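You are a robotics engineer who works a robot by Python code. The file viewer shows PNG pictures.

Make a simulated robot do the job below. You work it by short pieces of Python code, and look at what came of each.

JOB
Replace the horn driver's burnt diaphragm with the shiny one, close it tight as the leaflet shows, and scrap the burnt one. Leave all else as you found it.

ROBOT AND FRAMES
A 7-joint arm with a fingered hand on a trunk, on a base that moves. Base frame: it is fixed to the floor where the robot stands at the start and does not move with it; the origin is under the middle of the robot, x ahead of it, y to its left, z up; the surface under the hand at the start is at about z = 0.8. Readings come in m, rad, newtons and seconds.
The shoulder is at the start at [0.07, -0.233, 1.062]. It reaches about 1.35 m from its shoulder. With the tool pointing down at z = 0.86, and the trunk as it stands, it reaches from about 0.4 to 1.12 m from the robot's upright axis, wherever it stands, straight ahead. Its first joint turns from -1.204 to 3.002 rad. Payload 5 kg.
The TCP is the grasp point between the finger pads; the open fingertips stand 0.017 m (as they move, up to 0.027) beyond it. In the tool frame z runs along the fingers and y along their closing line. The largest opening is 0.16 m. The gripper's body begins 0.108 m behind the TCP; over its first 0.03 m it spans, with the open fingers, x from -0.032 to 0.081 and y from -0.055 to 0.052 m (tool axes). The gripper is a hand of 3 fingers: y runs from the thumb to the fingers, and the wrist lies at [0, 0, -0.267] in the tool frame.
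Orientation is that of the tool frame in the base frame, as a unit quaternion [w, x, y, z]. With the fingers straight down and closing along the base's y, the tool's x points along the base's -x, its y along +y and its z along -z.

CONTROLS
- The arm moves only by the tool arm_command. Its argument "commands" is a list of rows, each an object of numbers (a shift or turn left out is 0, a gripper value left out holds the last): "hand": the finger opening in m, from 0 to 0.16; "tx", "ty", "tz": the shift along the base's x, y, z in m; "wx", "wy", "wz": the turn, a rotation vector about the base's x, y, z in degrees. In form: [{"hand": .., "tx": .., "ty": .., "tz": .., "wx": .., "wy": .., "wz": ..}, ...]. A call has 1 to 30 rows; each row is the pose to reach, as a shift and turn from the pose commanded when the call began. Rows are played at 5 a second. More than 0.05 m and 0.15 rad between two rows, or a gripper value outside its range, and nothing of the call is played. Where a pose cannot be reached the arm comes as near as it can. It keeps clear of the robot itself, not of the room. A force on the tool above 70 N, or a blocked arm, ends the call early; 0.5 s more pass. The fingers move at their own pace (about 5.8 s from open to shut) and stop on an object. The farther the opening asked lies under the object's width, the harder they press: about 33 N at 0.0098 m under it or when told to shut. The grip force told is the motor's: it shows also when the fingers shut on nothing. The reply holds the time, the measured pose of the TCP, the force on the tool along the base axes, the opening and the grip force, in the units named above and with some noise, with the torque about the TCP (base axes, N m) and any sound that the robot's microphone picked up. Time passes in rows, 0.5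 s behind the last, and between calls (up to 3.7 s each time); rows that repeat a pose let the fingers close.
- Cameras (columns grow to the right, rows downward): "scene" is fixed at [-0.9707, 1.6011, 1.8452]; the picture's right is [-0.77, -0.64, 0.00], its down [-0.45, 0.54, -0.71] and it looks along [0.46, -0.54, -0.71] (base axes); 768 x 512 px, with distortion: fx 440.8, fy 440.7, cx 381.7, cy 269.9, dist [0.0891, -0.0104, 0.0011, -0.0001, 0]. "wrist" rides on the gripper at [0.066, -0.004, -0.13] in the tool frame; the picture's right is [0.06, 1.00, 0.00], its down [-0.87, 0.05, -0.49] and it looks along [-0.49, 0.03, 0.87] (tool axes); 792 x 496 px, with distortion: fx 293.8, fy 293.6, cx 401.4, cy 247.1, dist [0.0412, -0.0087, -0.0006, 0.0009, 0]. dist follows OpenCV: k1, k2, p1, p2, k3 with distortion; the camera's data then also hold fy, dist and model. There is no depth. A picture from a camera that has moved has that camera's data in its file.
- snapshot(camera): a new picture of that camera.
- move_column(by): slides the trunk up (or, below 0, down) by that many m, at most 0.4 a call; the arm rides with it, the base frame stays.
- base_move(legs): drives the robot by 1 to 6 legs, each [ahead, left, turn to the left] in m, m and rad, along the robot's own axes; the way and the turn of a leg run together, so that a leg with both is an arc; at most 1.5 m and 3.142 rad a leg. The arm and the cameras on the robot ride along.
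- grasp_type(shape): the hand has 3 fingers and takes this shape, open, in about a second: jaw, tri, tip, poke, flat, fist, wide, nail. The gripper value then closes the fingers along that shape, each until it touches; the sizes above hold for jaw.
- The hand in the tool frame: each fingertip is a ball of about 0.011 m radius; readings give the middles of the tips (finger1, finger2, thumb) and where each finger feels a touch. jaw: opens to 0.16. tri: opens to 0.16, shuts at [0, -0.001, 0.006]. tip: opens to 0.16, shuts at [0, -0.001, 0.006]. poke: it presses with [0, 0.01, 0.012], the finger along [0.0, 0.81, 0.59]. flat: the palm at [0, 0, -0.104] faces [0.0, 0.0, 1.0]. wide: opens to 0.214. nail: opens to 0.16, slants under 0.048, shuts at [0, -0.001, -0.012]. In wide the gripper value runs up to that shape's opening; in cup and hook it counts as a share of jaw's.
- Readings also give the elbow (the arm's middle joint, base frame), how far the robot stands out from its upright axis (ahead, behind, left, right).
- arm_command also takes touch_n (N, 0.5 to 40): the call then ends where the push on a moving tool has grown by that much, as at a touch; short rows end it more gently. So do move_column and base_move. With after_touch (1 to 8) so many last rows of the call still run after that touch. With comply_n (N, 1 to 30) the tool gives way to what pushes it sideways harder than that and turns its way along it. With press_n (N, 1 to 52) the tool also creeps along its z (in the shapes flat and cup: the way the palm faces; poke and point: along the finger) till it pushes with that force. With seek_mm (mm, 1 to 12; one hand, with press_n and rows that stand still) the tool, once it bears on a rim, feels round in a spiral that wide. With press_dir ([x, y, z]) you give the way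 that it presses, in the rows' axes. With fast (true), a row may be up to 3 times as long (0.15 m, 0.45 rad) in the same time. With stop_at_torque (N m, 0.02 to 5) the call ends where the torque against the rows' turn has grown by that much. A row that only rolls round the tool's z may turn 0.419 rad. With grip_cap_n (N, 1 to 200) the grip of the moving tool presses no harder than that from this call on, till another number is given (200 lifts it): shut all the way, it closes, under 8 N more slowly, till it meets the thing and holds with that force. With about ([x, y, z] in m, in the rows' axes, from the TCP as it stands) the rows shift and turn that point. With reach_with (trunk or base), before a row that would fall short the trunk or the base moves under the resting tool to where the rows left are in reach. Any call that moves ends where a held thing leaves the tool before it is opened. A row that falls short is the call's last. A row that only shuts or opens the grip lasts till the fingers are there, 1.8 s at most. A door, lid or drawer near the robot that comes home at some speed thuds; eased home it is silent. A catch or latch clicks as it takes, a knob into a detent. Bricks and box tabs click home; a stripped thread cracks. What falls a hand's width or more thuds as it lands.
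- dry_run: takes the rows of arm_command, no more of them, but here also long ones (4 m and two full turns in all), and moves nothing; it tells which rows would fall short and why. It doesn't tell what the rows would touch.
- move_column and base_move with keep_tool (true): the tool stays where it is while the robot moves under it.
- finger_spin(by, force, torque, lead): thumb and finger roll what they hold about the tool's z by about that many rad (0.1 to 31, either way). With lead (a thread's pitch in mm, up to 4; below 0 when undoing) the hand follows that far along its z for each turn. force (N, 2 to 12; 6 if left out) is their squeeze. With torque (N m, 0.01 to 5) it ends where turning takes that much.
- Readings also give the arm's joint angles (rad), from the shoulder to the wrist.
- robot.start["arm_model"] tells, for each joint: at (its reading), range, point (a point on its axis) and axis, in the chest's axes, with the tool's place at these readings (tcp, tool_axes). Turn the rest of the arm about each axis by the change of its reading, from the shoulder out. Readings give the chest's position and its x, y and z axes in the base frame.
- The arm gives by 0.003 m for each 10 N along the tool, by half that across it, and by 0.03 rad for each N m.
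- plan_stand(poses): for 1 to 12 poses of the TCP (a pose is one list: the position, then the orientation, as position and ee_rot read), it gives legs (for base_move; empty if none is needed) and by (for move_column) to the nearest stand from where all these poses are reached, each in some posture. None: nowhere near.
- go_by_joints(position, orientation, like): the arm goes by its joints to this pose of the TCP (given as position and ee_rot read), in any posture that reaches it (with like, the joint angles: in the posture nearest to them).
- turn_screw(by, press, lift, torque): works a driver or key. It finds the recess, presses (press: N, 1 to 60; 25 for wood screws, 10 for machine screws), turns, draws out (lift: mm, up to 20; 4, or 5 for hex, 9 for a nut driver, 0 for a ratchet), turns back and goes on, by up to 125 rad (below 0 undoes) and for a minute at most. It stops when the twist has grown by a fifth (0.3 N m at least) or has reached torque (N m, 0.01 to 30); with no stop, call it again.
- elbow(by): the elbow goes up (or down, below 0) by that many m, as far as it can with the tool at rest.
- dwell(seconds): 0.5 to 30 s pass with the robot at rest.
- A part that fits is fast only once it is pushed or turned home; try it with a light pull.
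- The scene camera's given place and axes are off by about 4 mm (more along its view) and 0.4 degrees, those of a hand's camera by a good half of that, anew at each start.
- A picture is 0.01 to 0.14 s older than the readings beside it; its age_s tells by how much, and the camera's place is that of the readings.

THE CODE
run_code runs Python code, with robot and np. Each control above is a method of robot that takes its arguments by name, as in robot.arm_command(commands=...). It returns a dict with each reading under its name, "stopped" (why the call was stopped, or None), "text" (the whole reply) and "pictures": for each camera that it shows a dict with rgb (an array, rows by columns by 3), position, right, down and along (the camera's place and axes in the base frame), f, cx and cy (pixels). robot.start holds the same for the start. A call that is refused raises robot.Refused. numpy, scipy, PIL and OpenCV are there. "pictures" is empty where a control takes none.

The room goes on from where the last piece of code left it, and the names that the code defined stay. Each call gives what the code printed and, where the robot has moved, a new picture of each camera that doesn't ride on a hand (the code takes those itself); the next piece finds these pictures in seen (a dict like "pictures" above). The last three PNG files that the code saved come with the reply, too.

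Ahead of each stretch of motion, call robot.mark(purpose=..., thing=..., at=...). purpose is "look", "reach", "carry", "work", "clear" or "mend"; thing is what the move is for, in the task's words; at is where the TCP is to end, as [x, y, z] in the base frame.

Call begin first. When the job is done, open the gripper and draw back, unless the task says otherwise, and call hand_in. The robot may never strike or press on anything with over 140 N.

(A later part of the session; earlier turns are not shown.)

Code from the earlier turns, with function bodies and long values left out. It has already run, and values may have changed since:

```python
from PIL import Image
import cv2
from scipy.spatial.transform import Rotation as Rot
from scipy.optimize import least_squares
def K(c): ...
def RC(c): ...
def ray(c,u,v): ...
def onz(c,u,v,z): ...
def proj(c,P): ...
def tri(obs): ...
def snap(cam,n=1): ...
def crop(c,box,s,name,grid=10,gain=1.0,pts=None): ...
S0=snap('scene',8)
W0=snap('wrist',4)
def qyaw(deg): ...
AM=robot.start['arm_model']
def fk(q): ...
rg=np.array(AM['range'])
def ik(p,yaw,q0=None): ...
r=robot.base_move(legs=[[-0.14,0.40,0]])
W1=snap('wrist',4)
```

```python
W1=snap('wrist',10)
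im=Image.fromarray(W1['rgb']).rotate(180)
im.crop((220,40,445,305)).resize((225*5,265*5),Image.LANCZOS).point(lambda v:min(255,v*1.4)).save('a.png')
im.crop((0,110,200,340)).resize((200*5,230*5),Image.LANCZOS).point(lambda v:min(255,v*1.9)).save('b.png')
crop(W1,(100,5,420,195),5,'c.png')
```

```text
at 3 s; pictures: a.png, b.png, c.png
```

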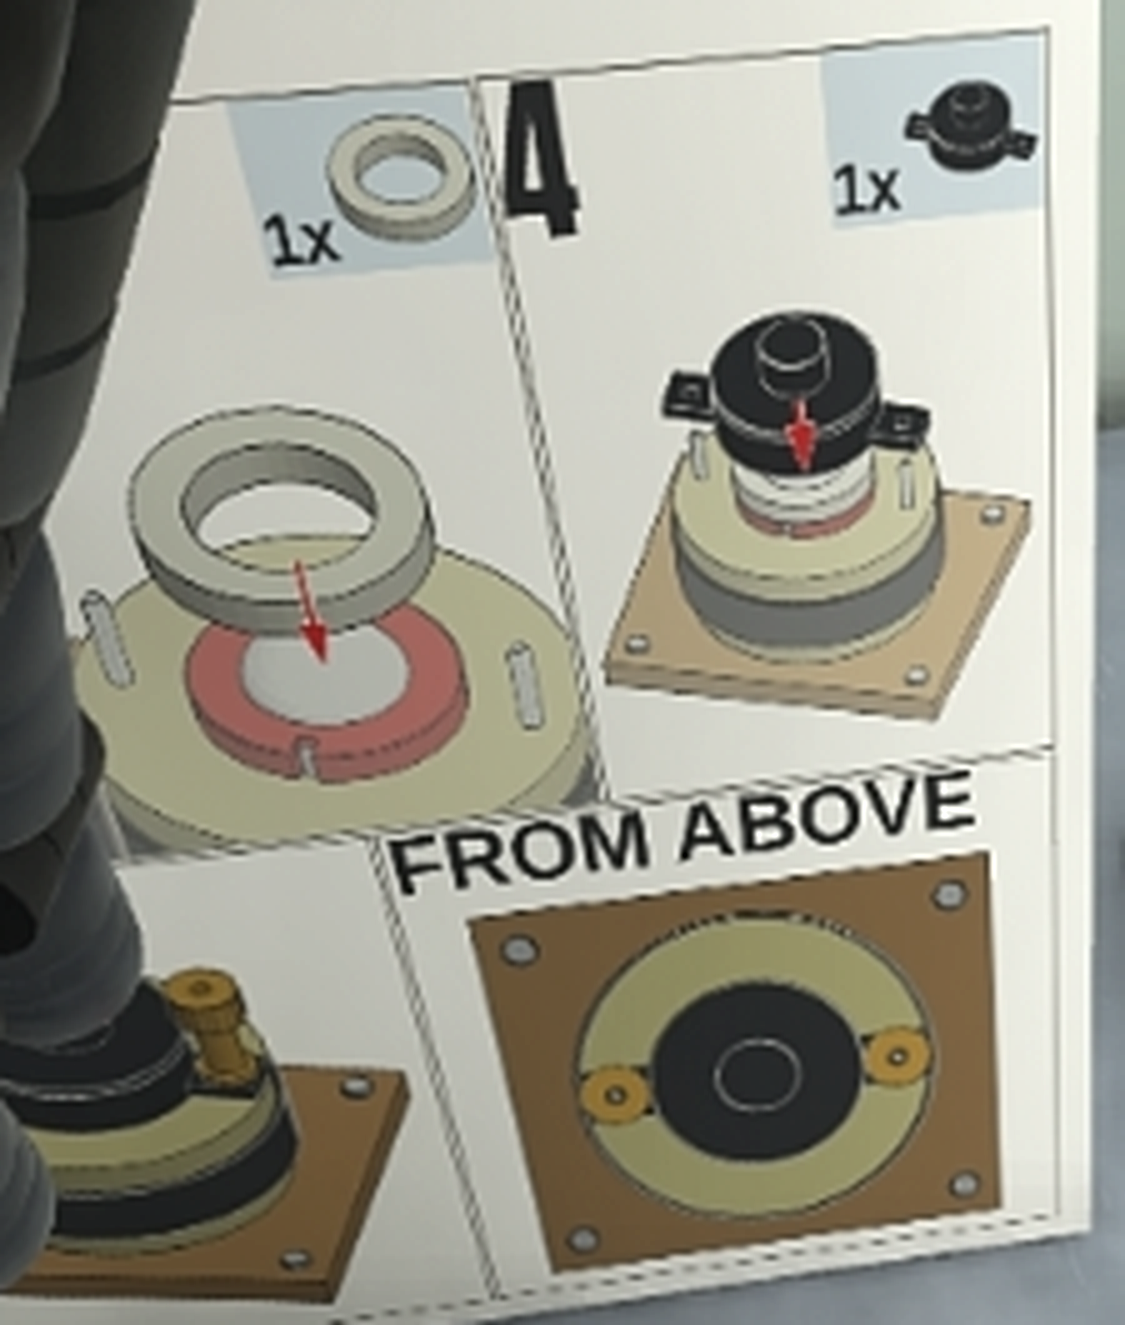

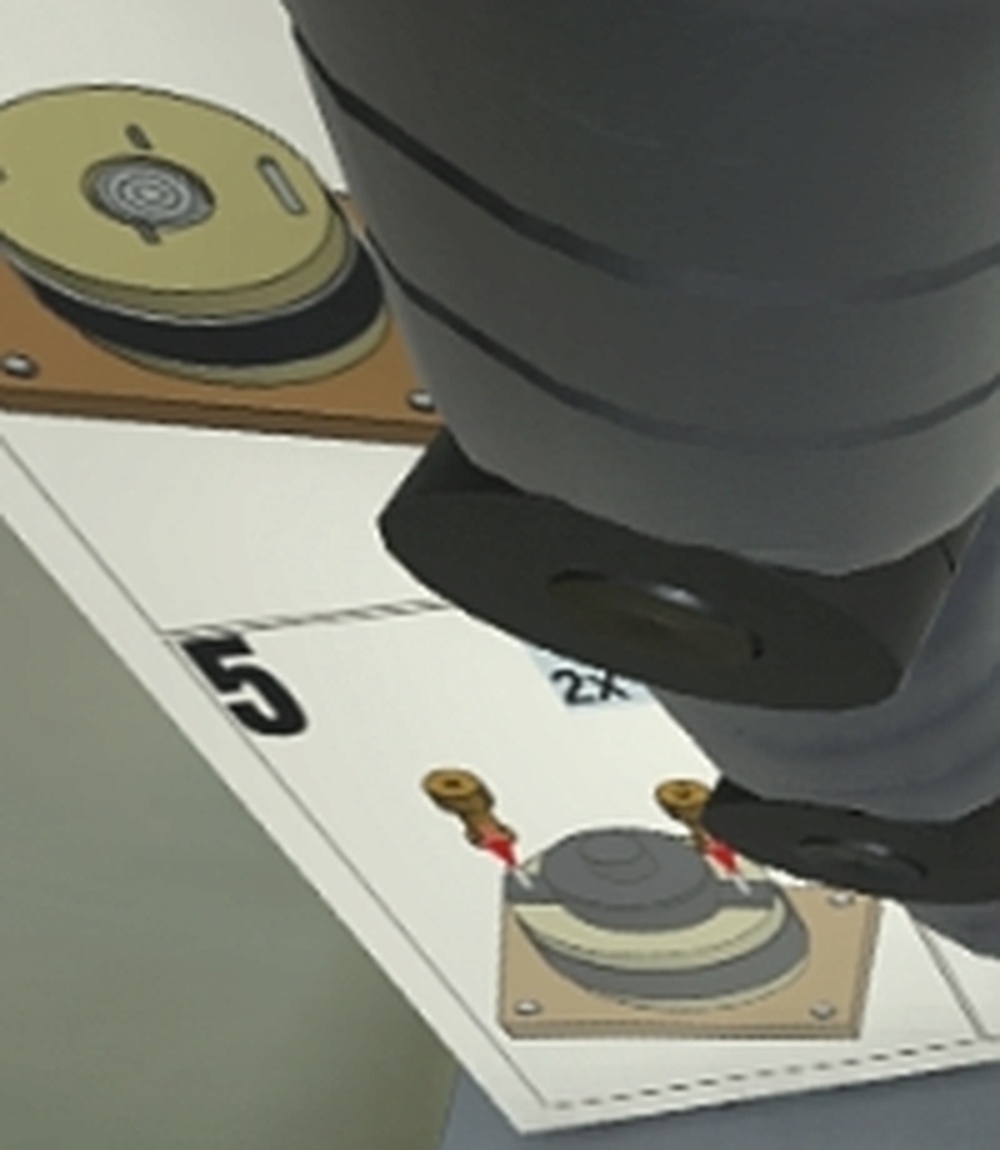

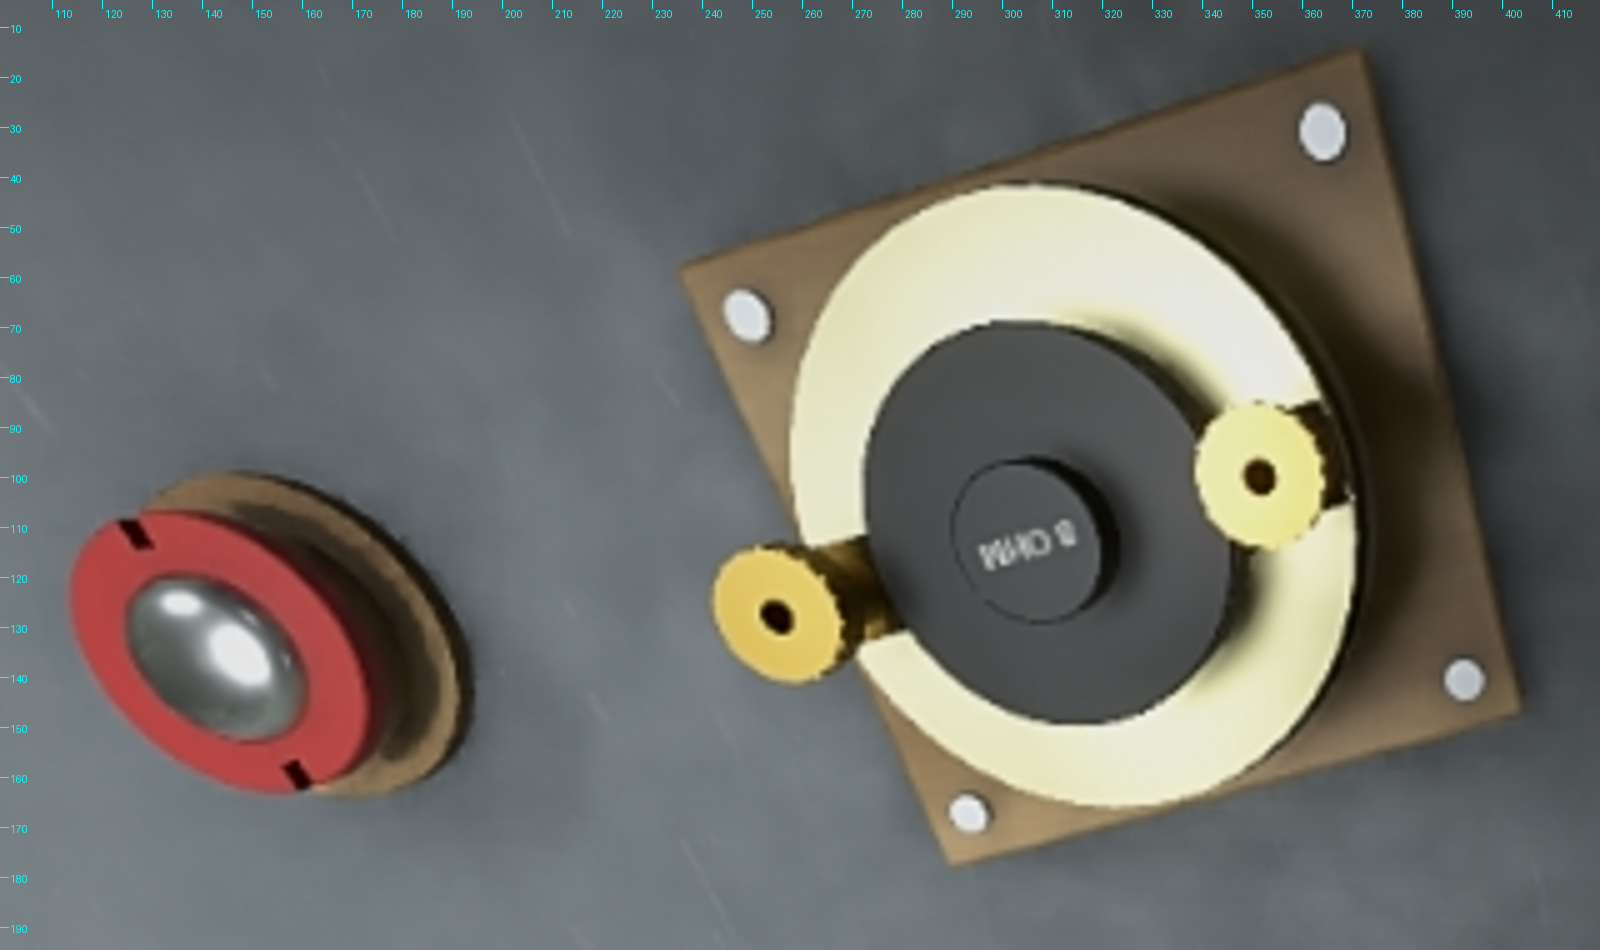

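```python
def snap(cam,n=1):
    cs=[robot.snapshot(camera=cam)['pictures'][cam] for i in range(n)]
    c=dict(cs[-1]); c['rgb']=np.clip(np.mean([x['rgb'].astype(float) for x in cs],0)+.5,0,255).astype(np.uint8)
    for k in ('position','right','down','along'):
        c[k]=np.mean([x[k] for x in cs],0); c[k+'_sd']=np.std([x[k] for x in cs],0)
    U,_,Vt=np.linalg.svd(RC(c)); c['right'],c['down'],c['along']=U@Vt
    return c
W1=snap('wrist',10)
print({k:v for k,v in W1.items() if k!='rgb'})
print(robot.snapshot(camera='wrist').keys())
print('bolt',tri([(W0,670,51.8),(W1,293.3,167.2)]))
print('corner',tri([(W0,653.5,68),(W1,289.5,177.5)]))
print('notch',tri([(W0,535.7,39),(W1,159,159.5)]))
print('leaf',tri([(W0,700.5,115),(W1,791-876/2+.5,495-573/2+.5)]))
print('nutR',tri([(S0,295.3,128),(W1,255,127.9)]))
print('nutL',tri([(S0,285,137.3),(W1,351.5,100)]))
print('knob',tri([(S0,290,134.3),(W1,305,113)]))
for uv in [(293.3,167.2),(249,67.6),(364,30.7),(392.4,140.3)]: print(onz(W1,*uv,.815))
```

```text
{'position': array([0.4504, 0.5824, 1.1806]), 'right': array([-0.0574,  0.9983,  0.0026]), 'down': array([0.8701, 0.0488, 0.4905]), 'along': array([ 0.4896,  0.0304, -0.8714]), 'f': 293.8, 'cx': 401.4, 'cy': 247.1, 'fy': 293.6, 'dist': array([ 0.0412, -0.0087, -0.0006,  0.0009,  0.    ]), 'model': 'radial', 'age_s': 0.032, 'position_sd': array([0., 0., 0.]), 'right_sd': array([0., 0., 0.]), 'down_sd': array([0., 0., 0.]), 'along_sd': array([0., 0., 0.])}
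dict_keys(['stopped', 'text', 'taken', 'pictures'])
bolt (array([0.5491, 0.4556, 0.8151]), [0.0016736422411428805, 0.0016736422411430718])
corner (array([0.5631, 0.4482, 0.8122]), [0.0016699162157365428, 0.0016699162157365797])
notch (array([0.5462, 0.3114, 0.8318]), [0.0013324998288580922, 0.00133249982885796])
leaf (array([0.6041, 0.5268, 0.8062]), [0.0009049529440878472, 0.0009049529440878689])
nutR (array([0.4921, 0.4543, 0.9056]), [0.004811379275527717, 0.004811379275527607])
nutL (array([0.4644, 0.5385, 0.907 ]), [0.004986331562686087, 0.004986331562686054])
knob (array([0.4783, 0.4978, 0.8993]), [0.003808259986531627, 0.003808259986531783])
[0.5507 0.456  0.815 ]
[0.4499 0.4237 0.815 ]
[0.4112 0.5437 0.815 ]
[0.512  0.5762 0.815 ]
at 3 s; pictures: none, as the robot has not moved
```

```python
import pickle
LOG=[]
def Ryaw(deg): return Rot.from_euler('z',deg,degrees=True)*Rot.from_quat([0,1,0,0])
def Rq(q): return Rot.from_quat([q[1],q[2],q[3],q[0]])
cp=np.array([0.5155,0.5861,1.0508]); cR=Ryaw(-0.3)
def show(r):
    LOG.append(r)
    skip=('elbow','trunk travel','robot x','stands out','chest','shape')
    print('\n'.join(l for l in r['text'].split('\n') if not l.startswith(skip))); print('stopped:',r['stopped'])
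def path_rows(pts,R=None,hand=None,v=0.16,w=0.6,blend=0.03,nmin=2,rot_span=(0,1),hand_from=0):
    P=[cp]+[np.array(p,float) for p in pts]
    D=[P[0]]
    for i in range(1,len(P)-1):
        a,b,c=P[i-1],P[i],P[i+1]; la=np.linalg.norm(b-a); lc=np.linalg.norm(c-b)
        s=b+(a-b)/la*min(blend,la/2); e=b+(c-b)/lc*min(blend,lc/2)
        for t in np.linspace(0,1,12): D.append((1-t)**2*s+2*t*(1-t)*b+t*t*e)
    D.append(P[-1]); D=np.array(D); L=np.r_[0,np.cumsum(np.linalg.norm(np.diff(D,axis=0),axis=1)+1e-9)]
    rv=np.zeros(3) if R is None else (R*cR.inv()).as_rotvec()
    n=int(min(30,max(nmin,np.ceil(L[-1]/v*5*np.pi/2),np.ceil(np.linalg.norm(rv)/w*5*np.pi/2/(rot_span[1]-rot_span[0])))))
    rows=[]
    for i in range(1,n+1):
        s=(1-np.cos(np.pi*i/n))/2
        p=np.array([np.interp(s*L[-1],L,D[:,k]) for k in range(3)])-cp
        a=np.degrees(rv)*np.clip((s-rot_span[0])/(rot_span[1]-rot_span[0]),0,1)
        row=dict(tx=float(p[0]),ty=float(p[1]),tz=float(p[2]),wx=float(a[0]),wy=float(a[1]),wz=float(a[2]))
        if hand is not None and s>=hand_from: row['hand']=hand
        rows.append(row)
    return rows
def go(pts,R=None,hand=None,opts=None,**kw):
    global cp,cR
    rows=path_rows(pts,R,hand,**kw)
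    r=robot.arm_command(commands=rows,**(opts or {}))
    cp=np.array(pts[-1],float)
    if R is not None: cR=R
    show(r); print('cmd',cp,'meas-cmd',np.array(r['position'])-cp,'rot err deg',np.degrees((Rq(r['ee_rot'])*cR.inv()).as_rotvec()))
    return r
R0=Rq(robot.start['ee_rot']).as_matrix()
CAM_R=RC(W0)@R0   # rows: camera axes in tool frame
CAM_P=np.array([0.066,-0.004,-0.13])
def toolpose(c):
    R=RC(c).T@CAM_R; return c['position']-R@CAM_P, Rot.from_matrix(R)
def wr(n=6):
    c=snap('wrist',n); p,R=toolpose(c); c['cp']=cp.copy(); c['cR']=cR
    print('cam tcp',p,'-cmd',p-cp,'rot',np.degrees((R*cR.inv()).as_rotvec())); return c
YAW=107.8
print(robot.dry_run(commands=path_rows([[0.465,0.538,0.965]],Ryaw(YAW)))['text'])
robot.mark(purpose='reach',thing='left brass thumb nut',at=[0.465,0.538,0.905])
r=robot.grasp_type(shape='tip'); show(r)
r=go([[0.465,0.538,0.965]],Ryaw(YAW),hand=0.05,w=0.7)
W2=wr()
Image.fromarray(W2['rgb']).resize((1584,992),Image.LANCZOS).save('a.png')
```

```text
every row is in reach
fingertips at the last pose, as now bent (base frame): [[0.381, 0.498, 0.96], [0.372, 0.527, 0.959], [0.55, 0.568, 0.96]]
t: 3.6
position: [0.5148, 0.5864, 1.0514]
ee_rot: [-0.001, 0.003, 1.0, 0.001]
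force: [-0.2, 1.2, 0.5]
moment: [-0.01, 0.01, 0.05]
width: 0.1602
grip_force: 0.1
fingertips: [[0.0153, 0.09, 0.0059], [-0.015, 0.0901, 0.0058], [0.0001, -0.0917, 0.0045]]
joint angles: [2.241, 0.058, -1.702, 1.6, -1.461, 0.663, 1.536]
stopped: None
t: 8.8
position: [0.463, 0.5406, 0.9657]
ee_rot: [0.001, 0.807, -0.591, -0.002]
force: [0.0, -0.2, -0.1]
moment: [0.03, -0.03, -0.03]
width: 0.0496
grip_force: 0.2
fingertips: [[0.0144, 0.0356, 0.0058], [-0.0152, 0.0358, 0.006], [0.0006, -0.0371, 0.0048]]
joint angles: [2.428, 0.096, -2.016, 1.915, -0.941, 0.691, -0.035]
joints allow a turn about the tool's z of: [3.142, -3.316]
stopped: None
cmd [0.465 0.538 0.965] meas-cmd [-0.002   0.0026  0.0007] rot err deg [ 0.0424  0.2526 -0.2338]
cam tcp [0.4636 0.5396 0.9663] -cmd [-0.0014  0.0016  0.0013] rot [-0.058   0.2981 -0.2194]
at 9 s; pictures: scene, a.png
```

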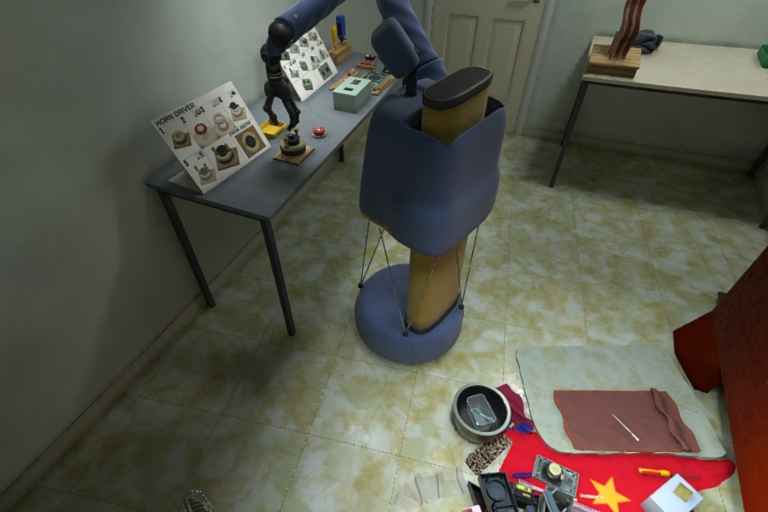

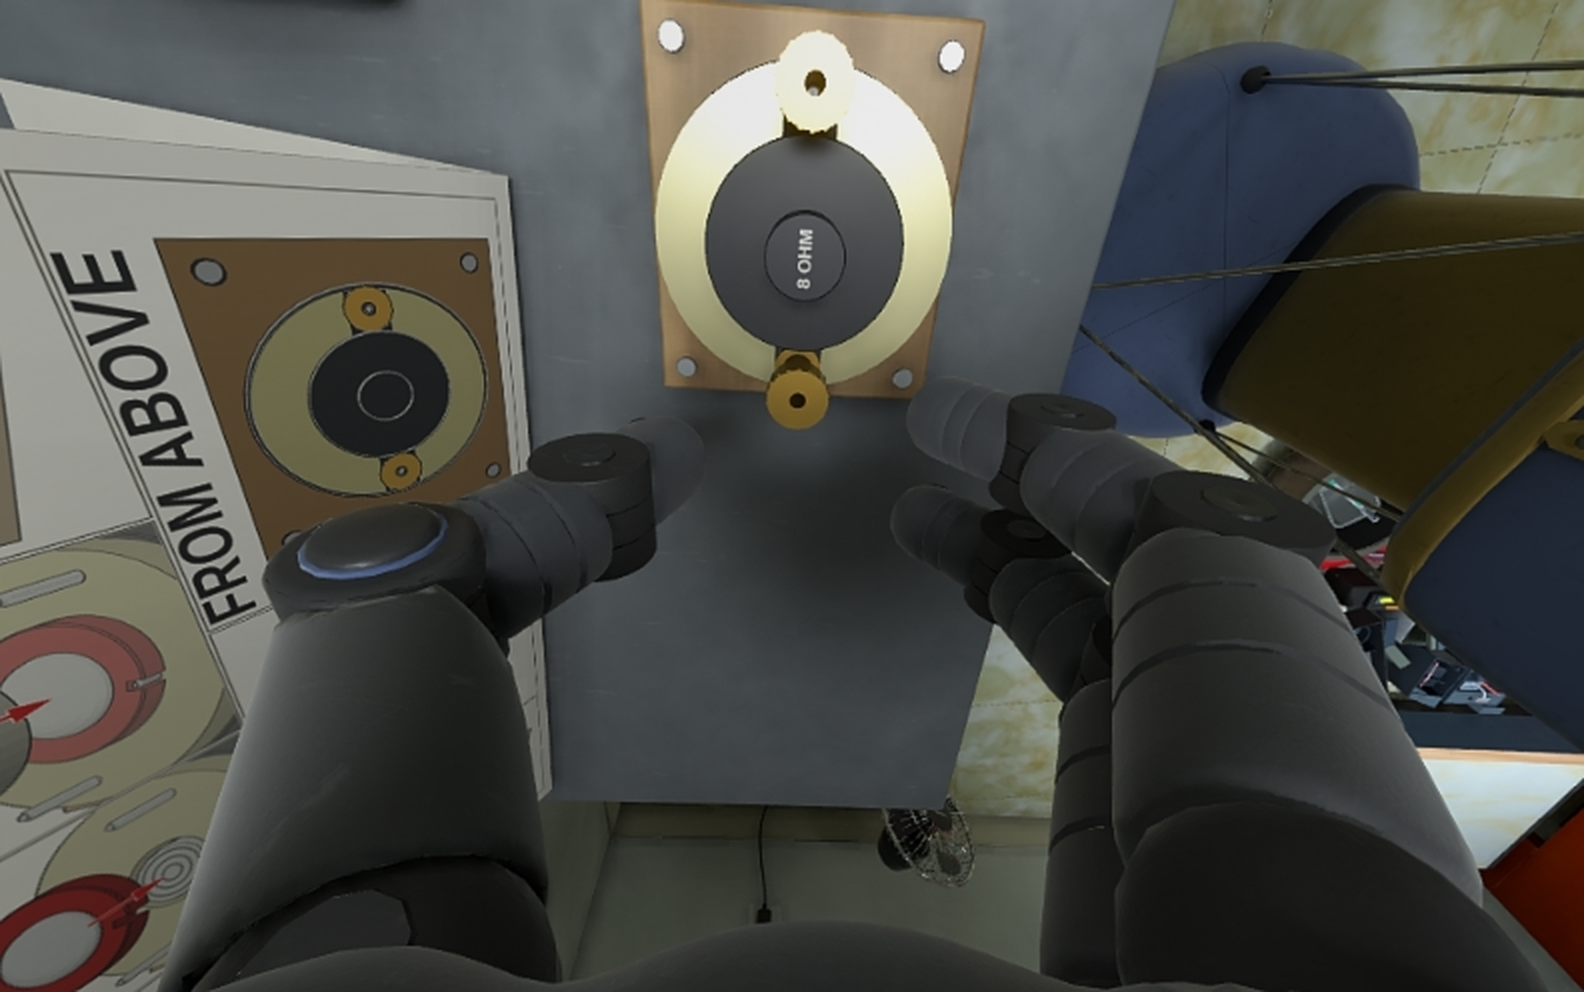

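```python
from scipy import ndimage as ndi
def blob(c,u,v,r,ch=None):
    g=c['rgb'].astype(float); u0,v0=int(round(u)),int(round(v)); s=8
    pad=20; g=np.pad(g,((pad,pad),(pad,pad),(0,0)),mode='edge')
    p=g[v0-r+pad:v0+r+1+pad,u0-r+pad:u0+r+1+pad]; p=p.mean(2) if ch is None else p[:,:,ch]
    p=cv2.resize(p,None,fx=s,fy=s,interpolation=cv2.INTER_CUBIC); n=p.shape[0]
    yy,xx=np.mgrid[:n,:n]; X=(xx+.5)/s-.5+u0-r; Y=(yy+.5)/s-.5+v0-r; d=np.hypot(X-u,Y-v)
    a=np.median(p[d<1.5]); b=np.median(p[(d>r-1.5)&(d<r)])
    m=((p-b)/(a-b)>.5)&(d<r); lab,_=ndi.label(m); ids=lab[(d<1.5)&m]; m=ndi.binary_fill_holes(lab==np.bincount(ids).argmax())
    return float(X[m].mean()),float(Y[m].mean())
OBS={}  # (view,name)->uv
VIEWS={'W1':W1,'W2':W2}
for n,uv,r_,ch in [('b1',(293.3,167.2),7,2),('b2',(249,67.6),8,2),('b3',(364,30.7),9,2),('b4',(392.4,140.3),7,2),('nR',(255,127.9),7,0),('nL',(351.5,100),7,0)]:
    OBS['W1',n]=blob(W1,*uv,r_,ch)
for n,uv,r_,ch in [('b1',(335,17.5),12,2),('b2',(475.5,27.5),12,2),('b3',(450.7,188.7),8,2),('b4',(343,183.5),8,2),('nR',(407.3,40),9,0),('nL',(398,200),7,0)]:
    OBS['W2',n]=blob(W2,*uv,r_,ch)
for n in ['b1','b2','b3','b4','nR','nL']:
    print(n,OBS['W1',n],OBS['W2',n],tri([(W1,*OBS['W1',n]),(W2,*OBS['W2',n])]))
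def corr(c,m,e=np.zeros(6)):
    p,R=toolpose(c); p=p+e[:3]; R=(Rot.from_rotvec(e[3:])*R).as_matrix()
    d=dict(c); d['position']=p+R@(CAM_P+m[:3]); d['right'],d['down'],d['along']=(R@Rot.from_rotvec(m[3:6]).as_matrix()@CAM_R.T).T
    d['tcp']=p; d['R']=R
    return d
def BA(verbose=True):
    global MOUNT,PTS,CV
    names=sorted({n for v,n in OBS if sum(1 for vv,nn in OBS if nn==n)>1}); vs=list(VIEWS)
    P0=np.array([tri([(VIEWS[v],*OBS[v,n]) for v in vs if (v,n) in OBS])[0] for n in names])
    sm=np.array([.002]*3+[.004]*3); se=np.array([.0003]*3+[.0008]*3)
    def un(x): return x[:6]*sm,x[6:6+6*len(vs)].reshape(-1,6)*se,P0+x[6+6*len(vs):].reshape(-1,3)*.001
    def f(x):
        m,E,P=un(x); res=[x[:6+6*len(vs)]]
        for v,e in zip(vs,E):
            c=corr(VIEWS[v],m,e); idx=[i for i,n in enumerate(names) if (v,n) in OBS]
            if idx: res.append(((proj(c,P[idx])-np.array([OBS[v,names[i]] for i in idx]))/.3).ravel())
        return np.concatenate(res)
    s=least_squares(f,np.zeros(6+6*len(vs)+3*len(names))); m,E,P=un(s.x)
    sd=np.sqrt(np.diag(np.linalg.inv(s.jac.T@s.jac)))
    MOUNT=m; PTS=dict(zip(names,P)); CV={v:corr(VIEWS[v],m,e) for v,e in zip(vs,E)}
    if verbose:
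        print('mount',m,'sd',sd[:6]*sm,'rms px',.3*np.sqrt(np.mean(s.fun[6+6*len(vs):]**2)))
        for v,e in zip(vs,E): print(v,e)
        for n,p,q in zip(names,P,sd[6+6*len(vs):].reshape(-1,3)): print(n,p,q.round(1))
BA()
crop(W2,(310,0,500,225),5,'a.png',pts=[OBS[k] for k in OBS if k[0]=='W2'])
Image.fromarray(W2['rgb']).crop((0,250,140,496)).rotate(-90,expand=True).resize((246*5,140*5),Image.LANCZOS).point(lambda v:min(255,v*1.7)).save('b.png')
```

```text
b1 (293.1975379544547, 167.39649920095886) (334.88046417305094, 17.270434317260026) (array([0.5455, 0.4606, 0.8296]), [0.0014882870896098719, 0.0014882870896095928])
b2 (248.80096604215456, 67.72344847775176) (475.4312779477524, 27.61557131089668) (array([0.4492, 0.4305, 0.8324]), [0.0010032624743517191, 0.0010032624743516823])
b3 (364.03472777222777, 30.8888986013986) (451.06430302672027, 188.7622221565382) (array([0.4116, 0.5444, 0.8269]), [0.0011736531878086412, 0.0011736531878086876])
b4 (392.3394019019019, 140.5491950283617) (342.6048178807947, 183.21137417218543) (array([0.5089, 0.576 , 0.8268]), [0.0014298664282192477, 0.0014298664282194327])
nR (254.99225452812203, 127.92755004766444) (407.35367348664187, 40.394614474129185) (array([0.4915, 0.462 , 0.9136]), [0.0014825275313716587, 0.0014825275313715804])
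nL (351.5269000853971, 99.94993595217763) (398.332635896586, 199.9312852171031) (array([0.4654, 0.5429, 0.9119]), [0.001447657219913333, 0.0014476572199133924])
mount [ 0.0018 -0.0013 -0.     -0.0022  0.0007  0.0006] sd [0.0012 0.0008 0.002  0.0021 0.0029 0.004 ] rms px 0.033048572294632476
W1 [-0.      0.     -0.      0.0001 -0.     -0.0001]
W2 [ 0.     -0.      0.     -0.      0.0001  0.    ]
b1 [0.5466 0.4582 0.823 ] [0.9 1.2 5.2]
b2 [0.448  0.4264 0.8223] [1.  1.7 5.2]
b3 [0.4099 0.5439 0.8206] [1.2 0.6 4.2]
b4 [0.5092 0.5758 0.8215] [0.4 0.6 4.3]
nL [0.465  0.5422 0.908 ] [0.7 0.4 3.5]
nR [0.4916 0.4594 0.9077] [0.5 1.3 4.2]
at 9 s; pictures: a.png, b.png
```

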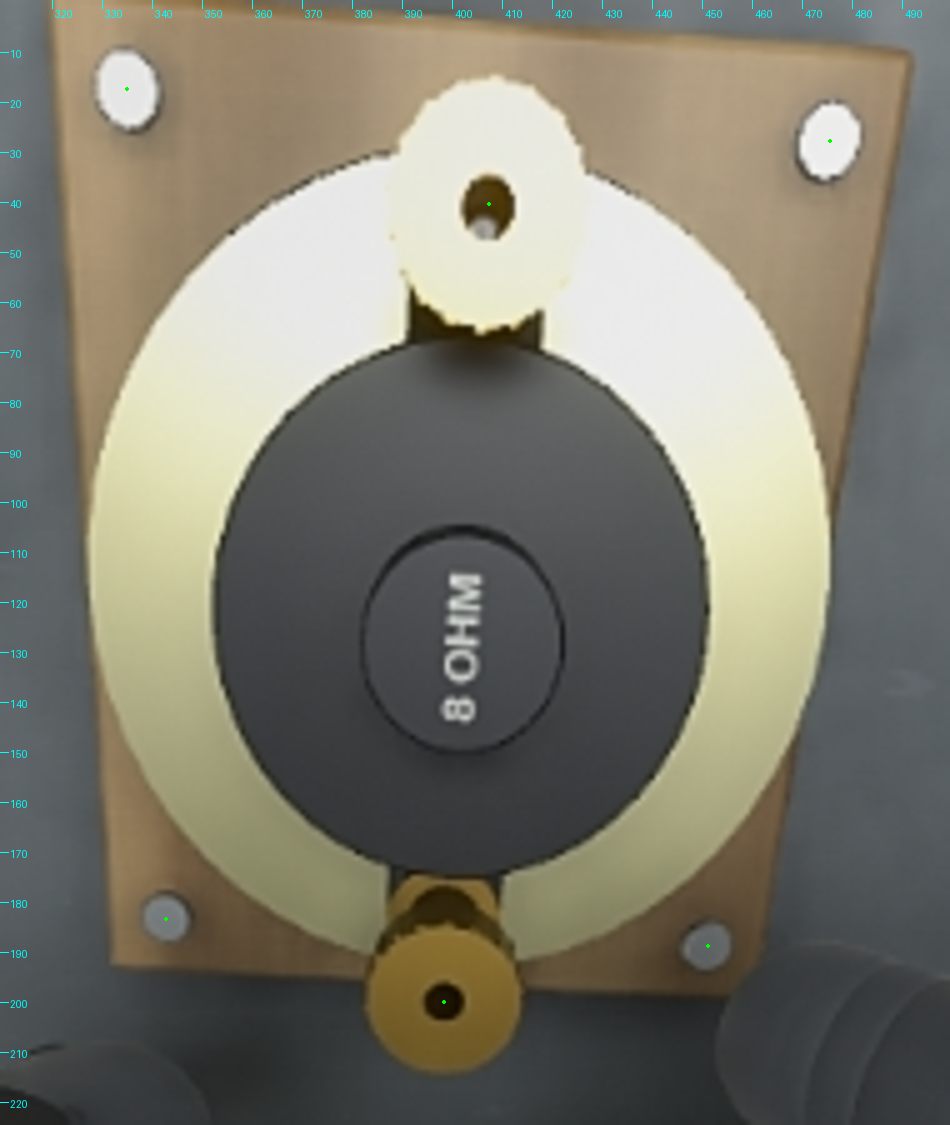

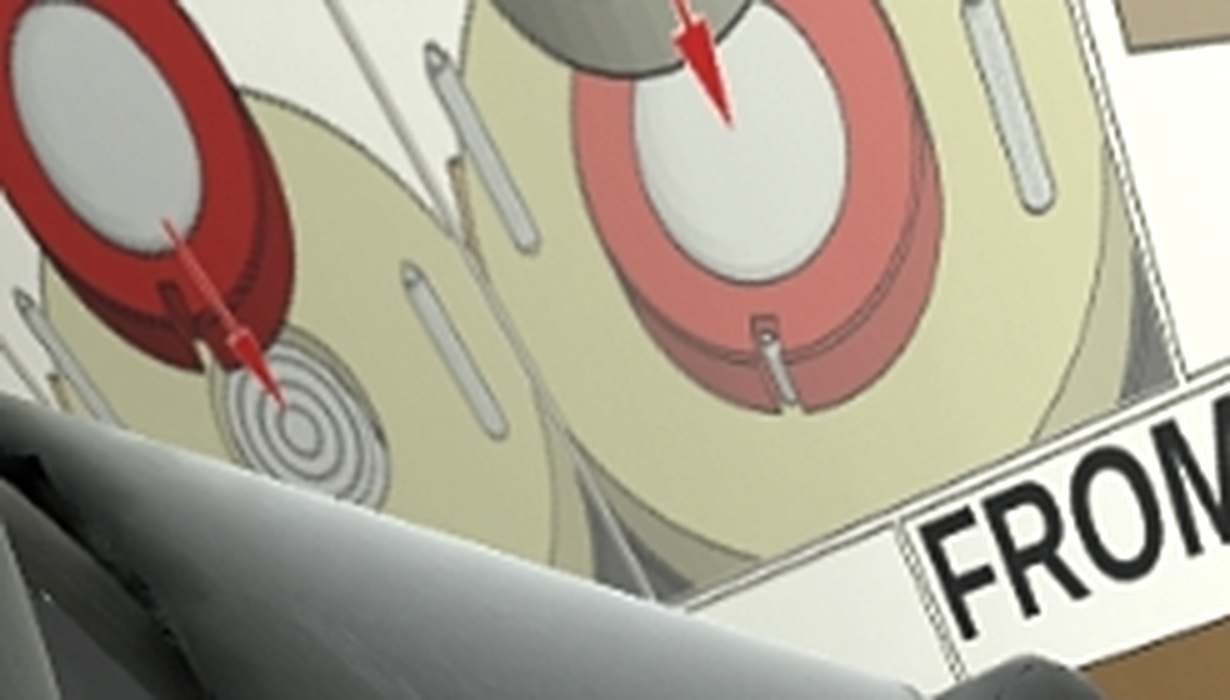

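```python
VIEWS['W0']=W0; OBS['W0','b1']=blob(W0,670,51.8,9,2)
BA()
def circ(P,r,a): a=np.radians(a); return np.array(P)+r*np.stack([np.cos(a),np.sin(a),0*a],1)
def edges(c,P,r,angs,half=3.0,thr=4):
    a=proj(c,circ(P,r,angs)); b=proj(c,circ(P,r,angs+1)); t=b-a; t/=np.linalg.norm(t,axis=1)[:,None]; n=np.stack([t[:,1],-t[:,0]],1)
    s=np.arange(-half-1,half+1.01,.1); out=[]
    if 'spl' not in c: c['spl']=[ndi.spline_filter(c['rgb'][:,:,k].astype(float)) for k in range(3)]
    for p,nn in zip(a,n):
        q=p+s[:,None]*nn
        if q.min()<1 or q[:,0].max()>790 or q[:,1].max()>494: continue
        pr=np.stack([ndi.map_coordinates(c['spl'][k],[q[:,1],q[:,0]],prefilter=False) for k in range(3)],1)
        g=np.linalg.norm(ndi.gaussian_filter1d(pr,4,axis=0,order=1),axis=1)*10; i=10+g[10:-10].argmax()
        if g[i]>thr and 10<i<len(s)-11: out.append(q[i])
    return np.array(out).reshape(-1,2)
def onzs(c,uv,z):
    p=cv2.undistortPoints(np.array(uv,float)[:,None,:],K(c),np.array(c['dist']))[:,0]
    d=np.c_[p,np.ones(len(p))]@RC(c); return c['position']+d*((z-c['position'][2])/d[:,2])[:,None]
def fitcirc(vs,P,r,fixz=False,fixr=False,halfs=(4,2.5,1.5),thr=4):
    x=np.r_[P,r]*1000; x0=x.copy()
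    for h in halfs:
        E=[edges(c,x[:3]/1000,x[3]/1000,np.array(a,float),h,thr) for c,a in vs]
        def f(x):
            res=[np.linalg.norm(onzs(c,e,x[2]/1000)[:,:2]*1000-x[:2],axis=1)-x[3] for (c,a),e in zip(vs,E) if len(e)]
            return np.concatenate(res)
        free=[0,1]+([] if fixz else [2])+([] if fixr else [3])
        def g(y):
            xx=x.copy(); xx[free]=y; return f(xx)
        s=least_squares(g,x[free],loss='cauchy',f_scale=.25); x[free]=s.x
    print('circle',x.round(2),'n',[len(e) for e in E],'med',np.median(abs(s.fun)).round(3)); return x/1000,E
C=(PTS['nL']+PTS['nR'])/2; A=np.arange(0,360,4)
for nm,z,r_ in [('knob',.90,.013),('cap',.885,.0335),('plate',.858,.055)]:
    print(nm); fitcirc([(CV['W1'],A),(CV['W2'],A)],[C[0],C[1],z],r_)
fitcirc([(CV['W1'],A),(CV['W2'],A)],PTS['nL'],.0105);
```

```text
mount [ 0.0022 -0.0004 -0.     -0.0028  0.0014  0.0065] sd [0.001  0.0007 0.002  0.0021 0.0028 0.0015] rms px 0.07332370985009948
W1 [-0.0001 -0.      0.0001 -0.0001  0.0001 -0.0001]
W2 [ 0.     -0.     -0.0001 -0.      0.0001  0.    ]
W0 [ 0.0001  0.      0.      0.0001 -0.0001 -0.0002]
b1 [0.547  0.4564 0.8162] [0.4 0.5 2.1]
b2 [0.4461 0.4247 0.8161] [0.5 0.7 2.8]
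b3 [0.4083 0.5446 0.8158] [0.5 0.4 2.6]
b4 [0.5092 0.5764 0.8167] [0.4 0.5 2.6]
nL [0.4643 0.5426 0.9047] [0.4 0.4 2.5]
nR [0.4909 0.4581 0.9033] [0.3 0.8 2.7]
knob
circle [477.52 500.61 895.64  12.34] n [87, 90] med 0.084
cap
circle [477.51 500.7  881.1   33.53] n [82, 86] med 0.097
plate
circle [477.59 500.63 860.83  54.02] n [88, 79] med 0.106
circle [464.3  542.62 904.57  10.64] n [90, 88] med 0.119
at 9 s; pictures: none, as the robot has not moved
```

```python
W0['read']=robot.start; W1['read']=LOG[0]; W2['read']=LOG[1]
def wr(n=6):
    c=snap('wrist',n); p,R=toolpose(c); c['cp']=cp.copy(); c['cR']=cR; c['read']=LOG[-1]
    print('cam tcp',p,'-cmd',p-cp,'-read',p-LOG[-1]['position'],'rot',np.degrees((R*cR.inv()).as_rotvec())); return c
cp=np.array([0.4633,0.5401,0.966]); cR=toolpose(W2)[1]
YAW=107.5
TX,TY=Ryaw(YAW).as_matrix()[:,0],Ryaw(YAW).as_matrix()[:,1]
r=go([np.array([0.4643,0.5426,0.905])-0.001*TY],Ryaw(YAW),hand=0.036,v=0.07)
W3=wr()
crop(W3,(250,0,560,320),4,'a.png',pts=proj(corr(W3,MOUNT),list(PTS.values())))
```

```text
t: 10.5
position: [0.4648, 0.5435, 0.9024]
ee_rot: [-0.001, 0.806, -0.591, 0.002]
force: [0.1, -0.2, 0.0]
moment: [-0.01, 0.0, 0.05]
width: 0.0357
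grip_force: 0.0
fingertips: [[0.0157, 0.0281, 0.0064], [-0.0152, 0.0276, 0.0065], [-0.0002, -0.0301, 0.0047]]
joint angles: [2.358, 0.073, -2.042, 1.944, -0.909, 0.585, 0.0]
joints allow a turn about the tool's z of: [3.142, -3.142]
stopped: None
cmd [0.4653 0.5429 0.905 ] meas-cmd [-0.0005  0.0006 -0.0026] rot err deg [-0.0431 -0.2527 -0.0015]
cam tcp [0.4658 0.5444 0.905 ] -cmd [0.0005 0.0015 0.    ] -read [0.001  0.0009 0.0026] rot [-0.1867 -0.2376 -0.0127]
at 11 s; pictures: scene, a.png
```

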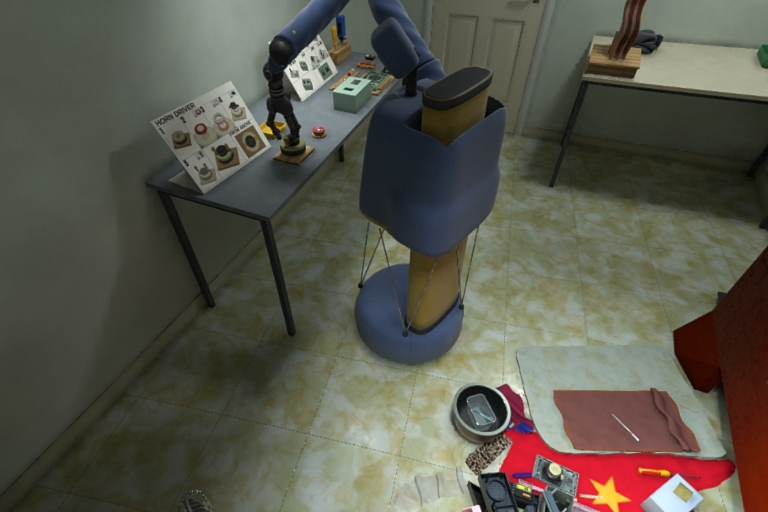

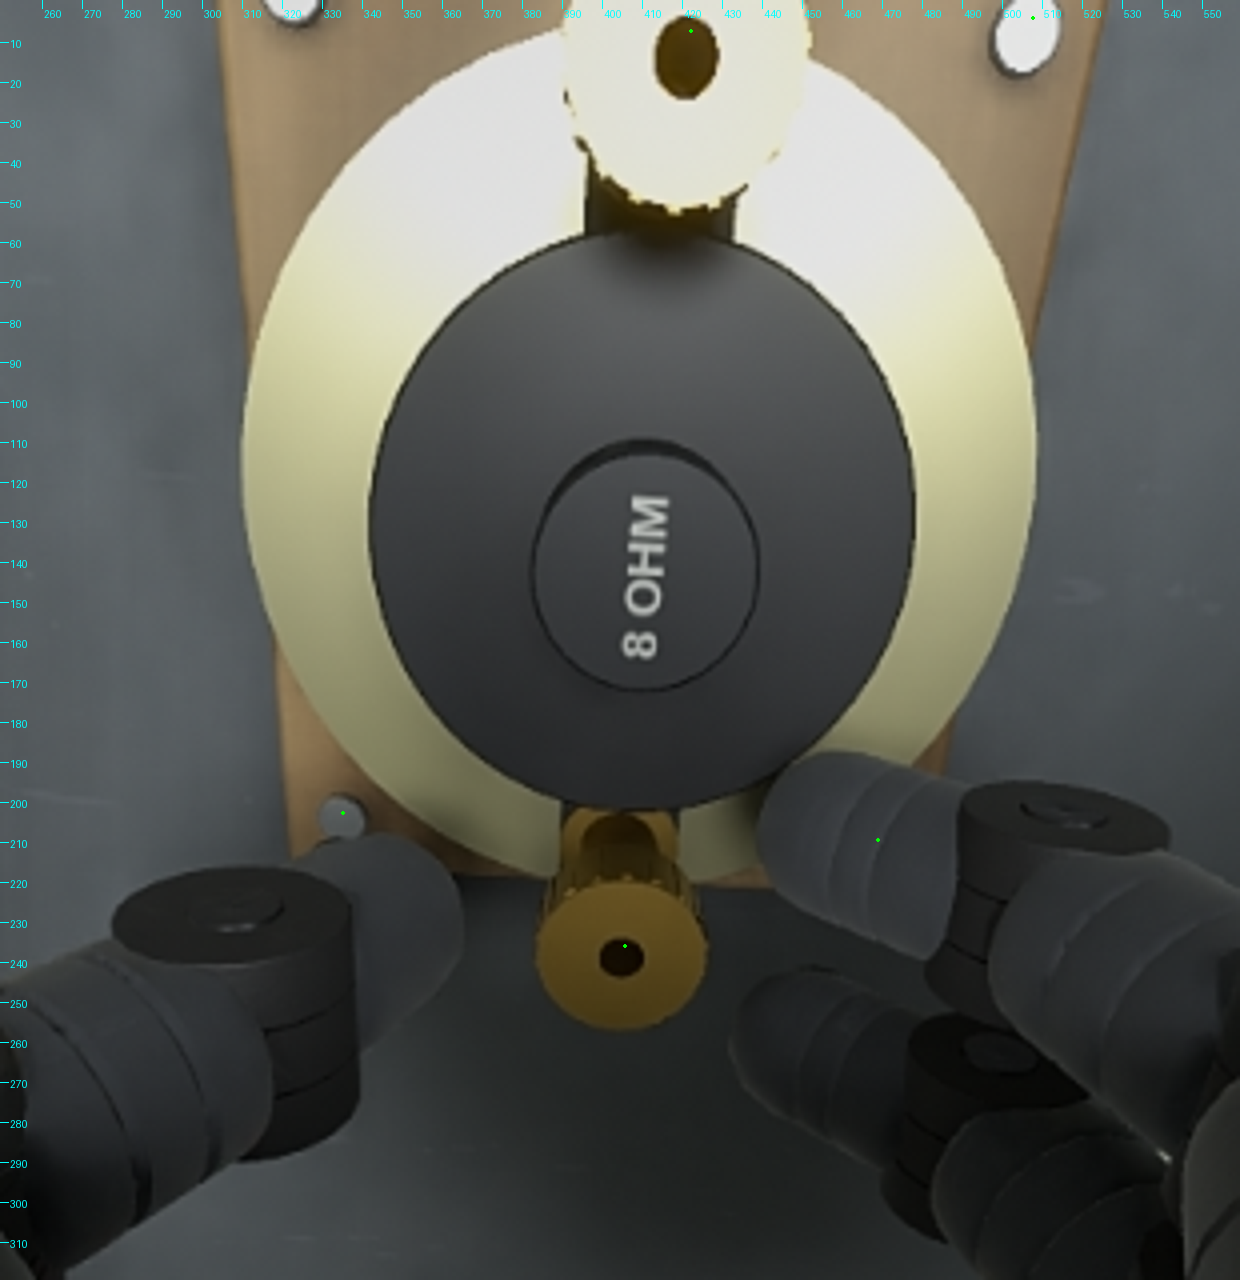

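```python
VIEWS['W3']=W3
for n,uv,r_,ch in [('b2',(505.7,7.3),14,2),('nR',(420.8,13.5),14,0),('nL',(404.6,238.6),10,0)]:
    OBS['W3',n]=blob(W3,*uv,r_,ch)
del OBS['W3','b2']
OBS['W3','b4']=(334.8,203.6)
# centres of the circles as marks
def circ_obs(v,name,P,r,angs=A,c=None,**k):
    c=c or CV.get(v) or corr(VIEWS[v],MOUNT)
    x,E=fitcirc([(c,angs)],P,r,fixz=True,**k); OBS[v,name]=tuple(proj(c,x[:3])[0]); return x,E
for v in ('W1','W2','W3'):
    d=np.array([-.0004,.0012,0])*(v=='W3')
    circ_obs(v,'knob',np.array([.4775,.5006,.8956])+d,.01234); circ_obs(v,'cap',np.array([.4775,.5006,.8811])+d,.0335); circ_obs(v,'plate',np.array([.4775,.5006,.8608])+d,.054)
def BA(verbose=True,sc=.0012,sr=.0012,extra=None):
    global MOUNT,PTS,CV
    names=sorted({n for v,n in OBS if sum(1 for vv,nn in OBS if nn==n)>1}); vs=list(VIEWS)
    P0=np.array([PTS[n] if n in PTS else tri([(corr(VIEWS[v],MOUNT),*OBS[v,n]) for v in vs if (v,n) in OBS])[0] for n in names])
    sm=np.array([.002]*3+[.004]*3); se=np.array([sc]*3+[.002]*3)
    def un(x): return x[:6]*sm,x[6:6+6*len(vs)].reshape(-1,6)*se,P0+x[6+6*len(vs):].reshape(-1,3)*.001
    def f(x):
        m,E,P=un(x); res=[x[:6+6*len(vs)]]; px=[]; D=dict(zip(names,P))
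        for v,e in zip(vs,E):
            c=corr(VIEWS[v],m,e); idx=[i for i,n in enumerate(names) if (v,n) in OBS]
            rd=VIEWS[v]['read']; res.append((c['tcp']-rd['position'])/sr); res.append((Rot.from_matrix(c['R'])*Rq(rd['ee_rot']).inv()).as_rotvec()/.002)
            if idx: px.append(((proj(c,P[idx])-np.array([OBS[v,names[i]] for i in idx]))/.2).ravel())
        res.append(np.array([D['nL'][2]-D['nR'][2]]+[D['b1'][2]-D[k][2] for k in ('b2','b3','b4')])/.0003)
        for k in ('knob','cap'): res.append((D[k]-D['plate'])[:2]/.0004)
        res.append(((D['nL']+D['nR'])/2-D['plate'])[:2]/.0002)
        res.append((sum(D[k] for k in ('b1','b2','b3','b4'))/4-D['plate'])[:2]/.0002)
        if extra: res.append(extra(m,D))
        f.px=np.concatenate(px)
        return np.concatenate(res+px)
    s=least_squares(f,np.zeros(6+6*len(vs)+3*len(names)),method='lm'); m,E,P=un(s.x); f(s.x)
    sd=np.sqrt(np.diag(np.linalg.inv(s.jac.T@s.jac)))
    MOUNT=m; PTS=dict(zip(names,P)); CV={v:corr(VIEWS[v],m,e) for v,e in zip(vs,E)}
    if verbose:
        print('mount',m,'sd',sd[:6]*sm,'rms px',.2*np.sqrt(np.mean(f.px**2)),'cost',s.cost)
        for v,e in zip(vs,E): print(v,'tcp',CV[v]['tcp'],'-cam',e,'-read',CV[v]['tcp']-VIEWS[v]['read']['position'])
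        for n,p,q in zip(names,P,sd[6+6*len(vs):].reshape(-1,3)): print(n,p,q.round(1))
BA()
def tipoutline(c,tips,r=.011):
    out=[]
    for t in tips:
        P=c['tcp']+c['R']@np.array(t); d=P-c['position']; L=np.linalg.norm(d); d/=L; a=np.cross(d,c['down']); a/=np.linalg.norm(a); b=np.cross(d,a)
        rr=r/np.sqrt(1-(r/L)**2)
        out+=list(proj(c,[P+rr*(np.cos(k)*a+np.sin(k)*b) for k in np.linspace(0,2*np.pi,40)]))
    return out
c=CV['W3']; print('nut in tool',c['R'].T@(PTS['nL']-c['tcp']))
crop(W3,(310,170,500,300),8,'a.png',gain=2,pts=tipoutline(c,W3['read']['fingertips']))
```

```text
circle [477.49 500.59 895.6   12.27] n [87] med 0.087
circle [477.65 500.24 881.1   33.17] n [82] med 0.157
circle [477.57 500.65 860.8   53.96] n [88] med 0.106
circle [477.54 500.62 895.6   12.4 ] n [90] med 0.067
circle [477.52 500.68 881.1   33.6 ] n [86] med 0.065
circle [477.58 500.61 860.8   54.08] n [79] med 0.078
circle [477.28 502.38 895.6   12.49] n [88] med 0.042
circle [477.33 502.41 881.1   33.64] n [88] med 0.051
circle [477.4  502.29 860.8   54.1 ] n [75] med 0.05
mount [ 0.0018 -0.0004  0.     -0.0045  0.0027  0.0034] sd [0.0009 0.0007 0.002  0.0016 0.0021 0.0025] rms px 0.08263875633548436 cost 13.144305339871686
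W1 tcp [0.5149 0.5864 1.0509] -cam [-0.0012  0.0001  0.0004  0.0006  0.0003 -0.0008] -read [ 0.0001  0.     -0.0005]
W2 tcp [0.4632 0.5405 0.9652] -cam [-0.0003  0.001  -0.0011 -0.0004 -0.0007 -0.0007] -read [ 0.0002 -0.0001 -0.0005]
W0 tcp [0.6513 0.1879 1.0508] -cam [ 0.0004 -0.0002 -0.0011 -0.     -0.0002 -0.0003] -read [0.0003 0.0002 0.0011]
W3 tcp [0.4655 0.5434 0.9046] -cam [-0.0003 -0.001  -0.0004  0.0025  0.0003  0.0008] -read [ 0.0007 -0.0001  0.0022]
b1 [0.5464 0.4573 0.8146] [0.6 0.7 2.3]
b2 [0.4453 0.4252 0.8147] [0.6 0.7 2.3]
b3 [0.4071 0.5453 0.8145] [0.7 0.7 2.3]
b4 [0.5084 0.5774 0.8145] [0.7 0.7 2.3]
cap [0.4768 0.5014 0.8818] [0.6 0.7 2.4]
knob [0.4767 0.5014 0.8955] [0.6 0.7 2.3]
nL [0.4634 0.5434 0.9042] [0.6 0.6 2.3]
nR [0.4901 0.4593 0.9041] [0.6 0.8 2.3]
plate [0.4767 0.5014 0.8603] [0.6 0.6 2.4]
nut in tool [-0.0007  0.0021  0.0004]
at 11 s; pictures: a.png
```

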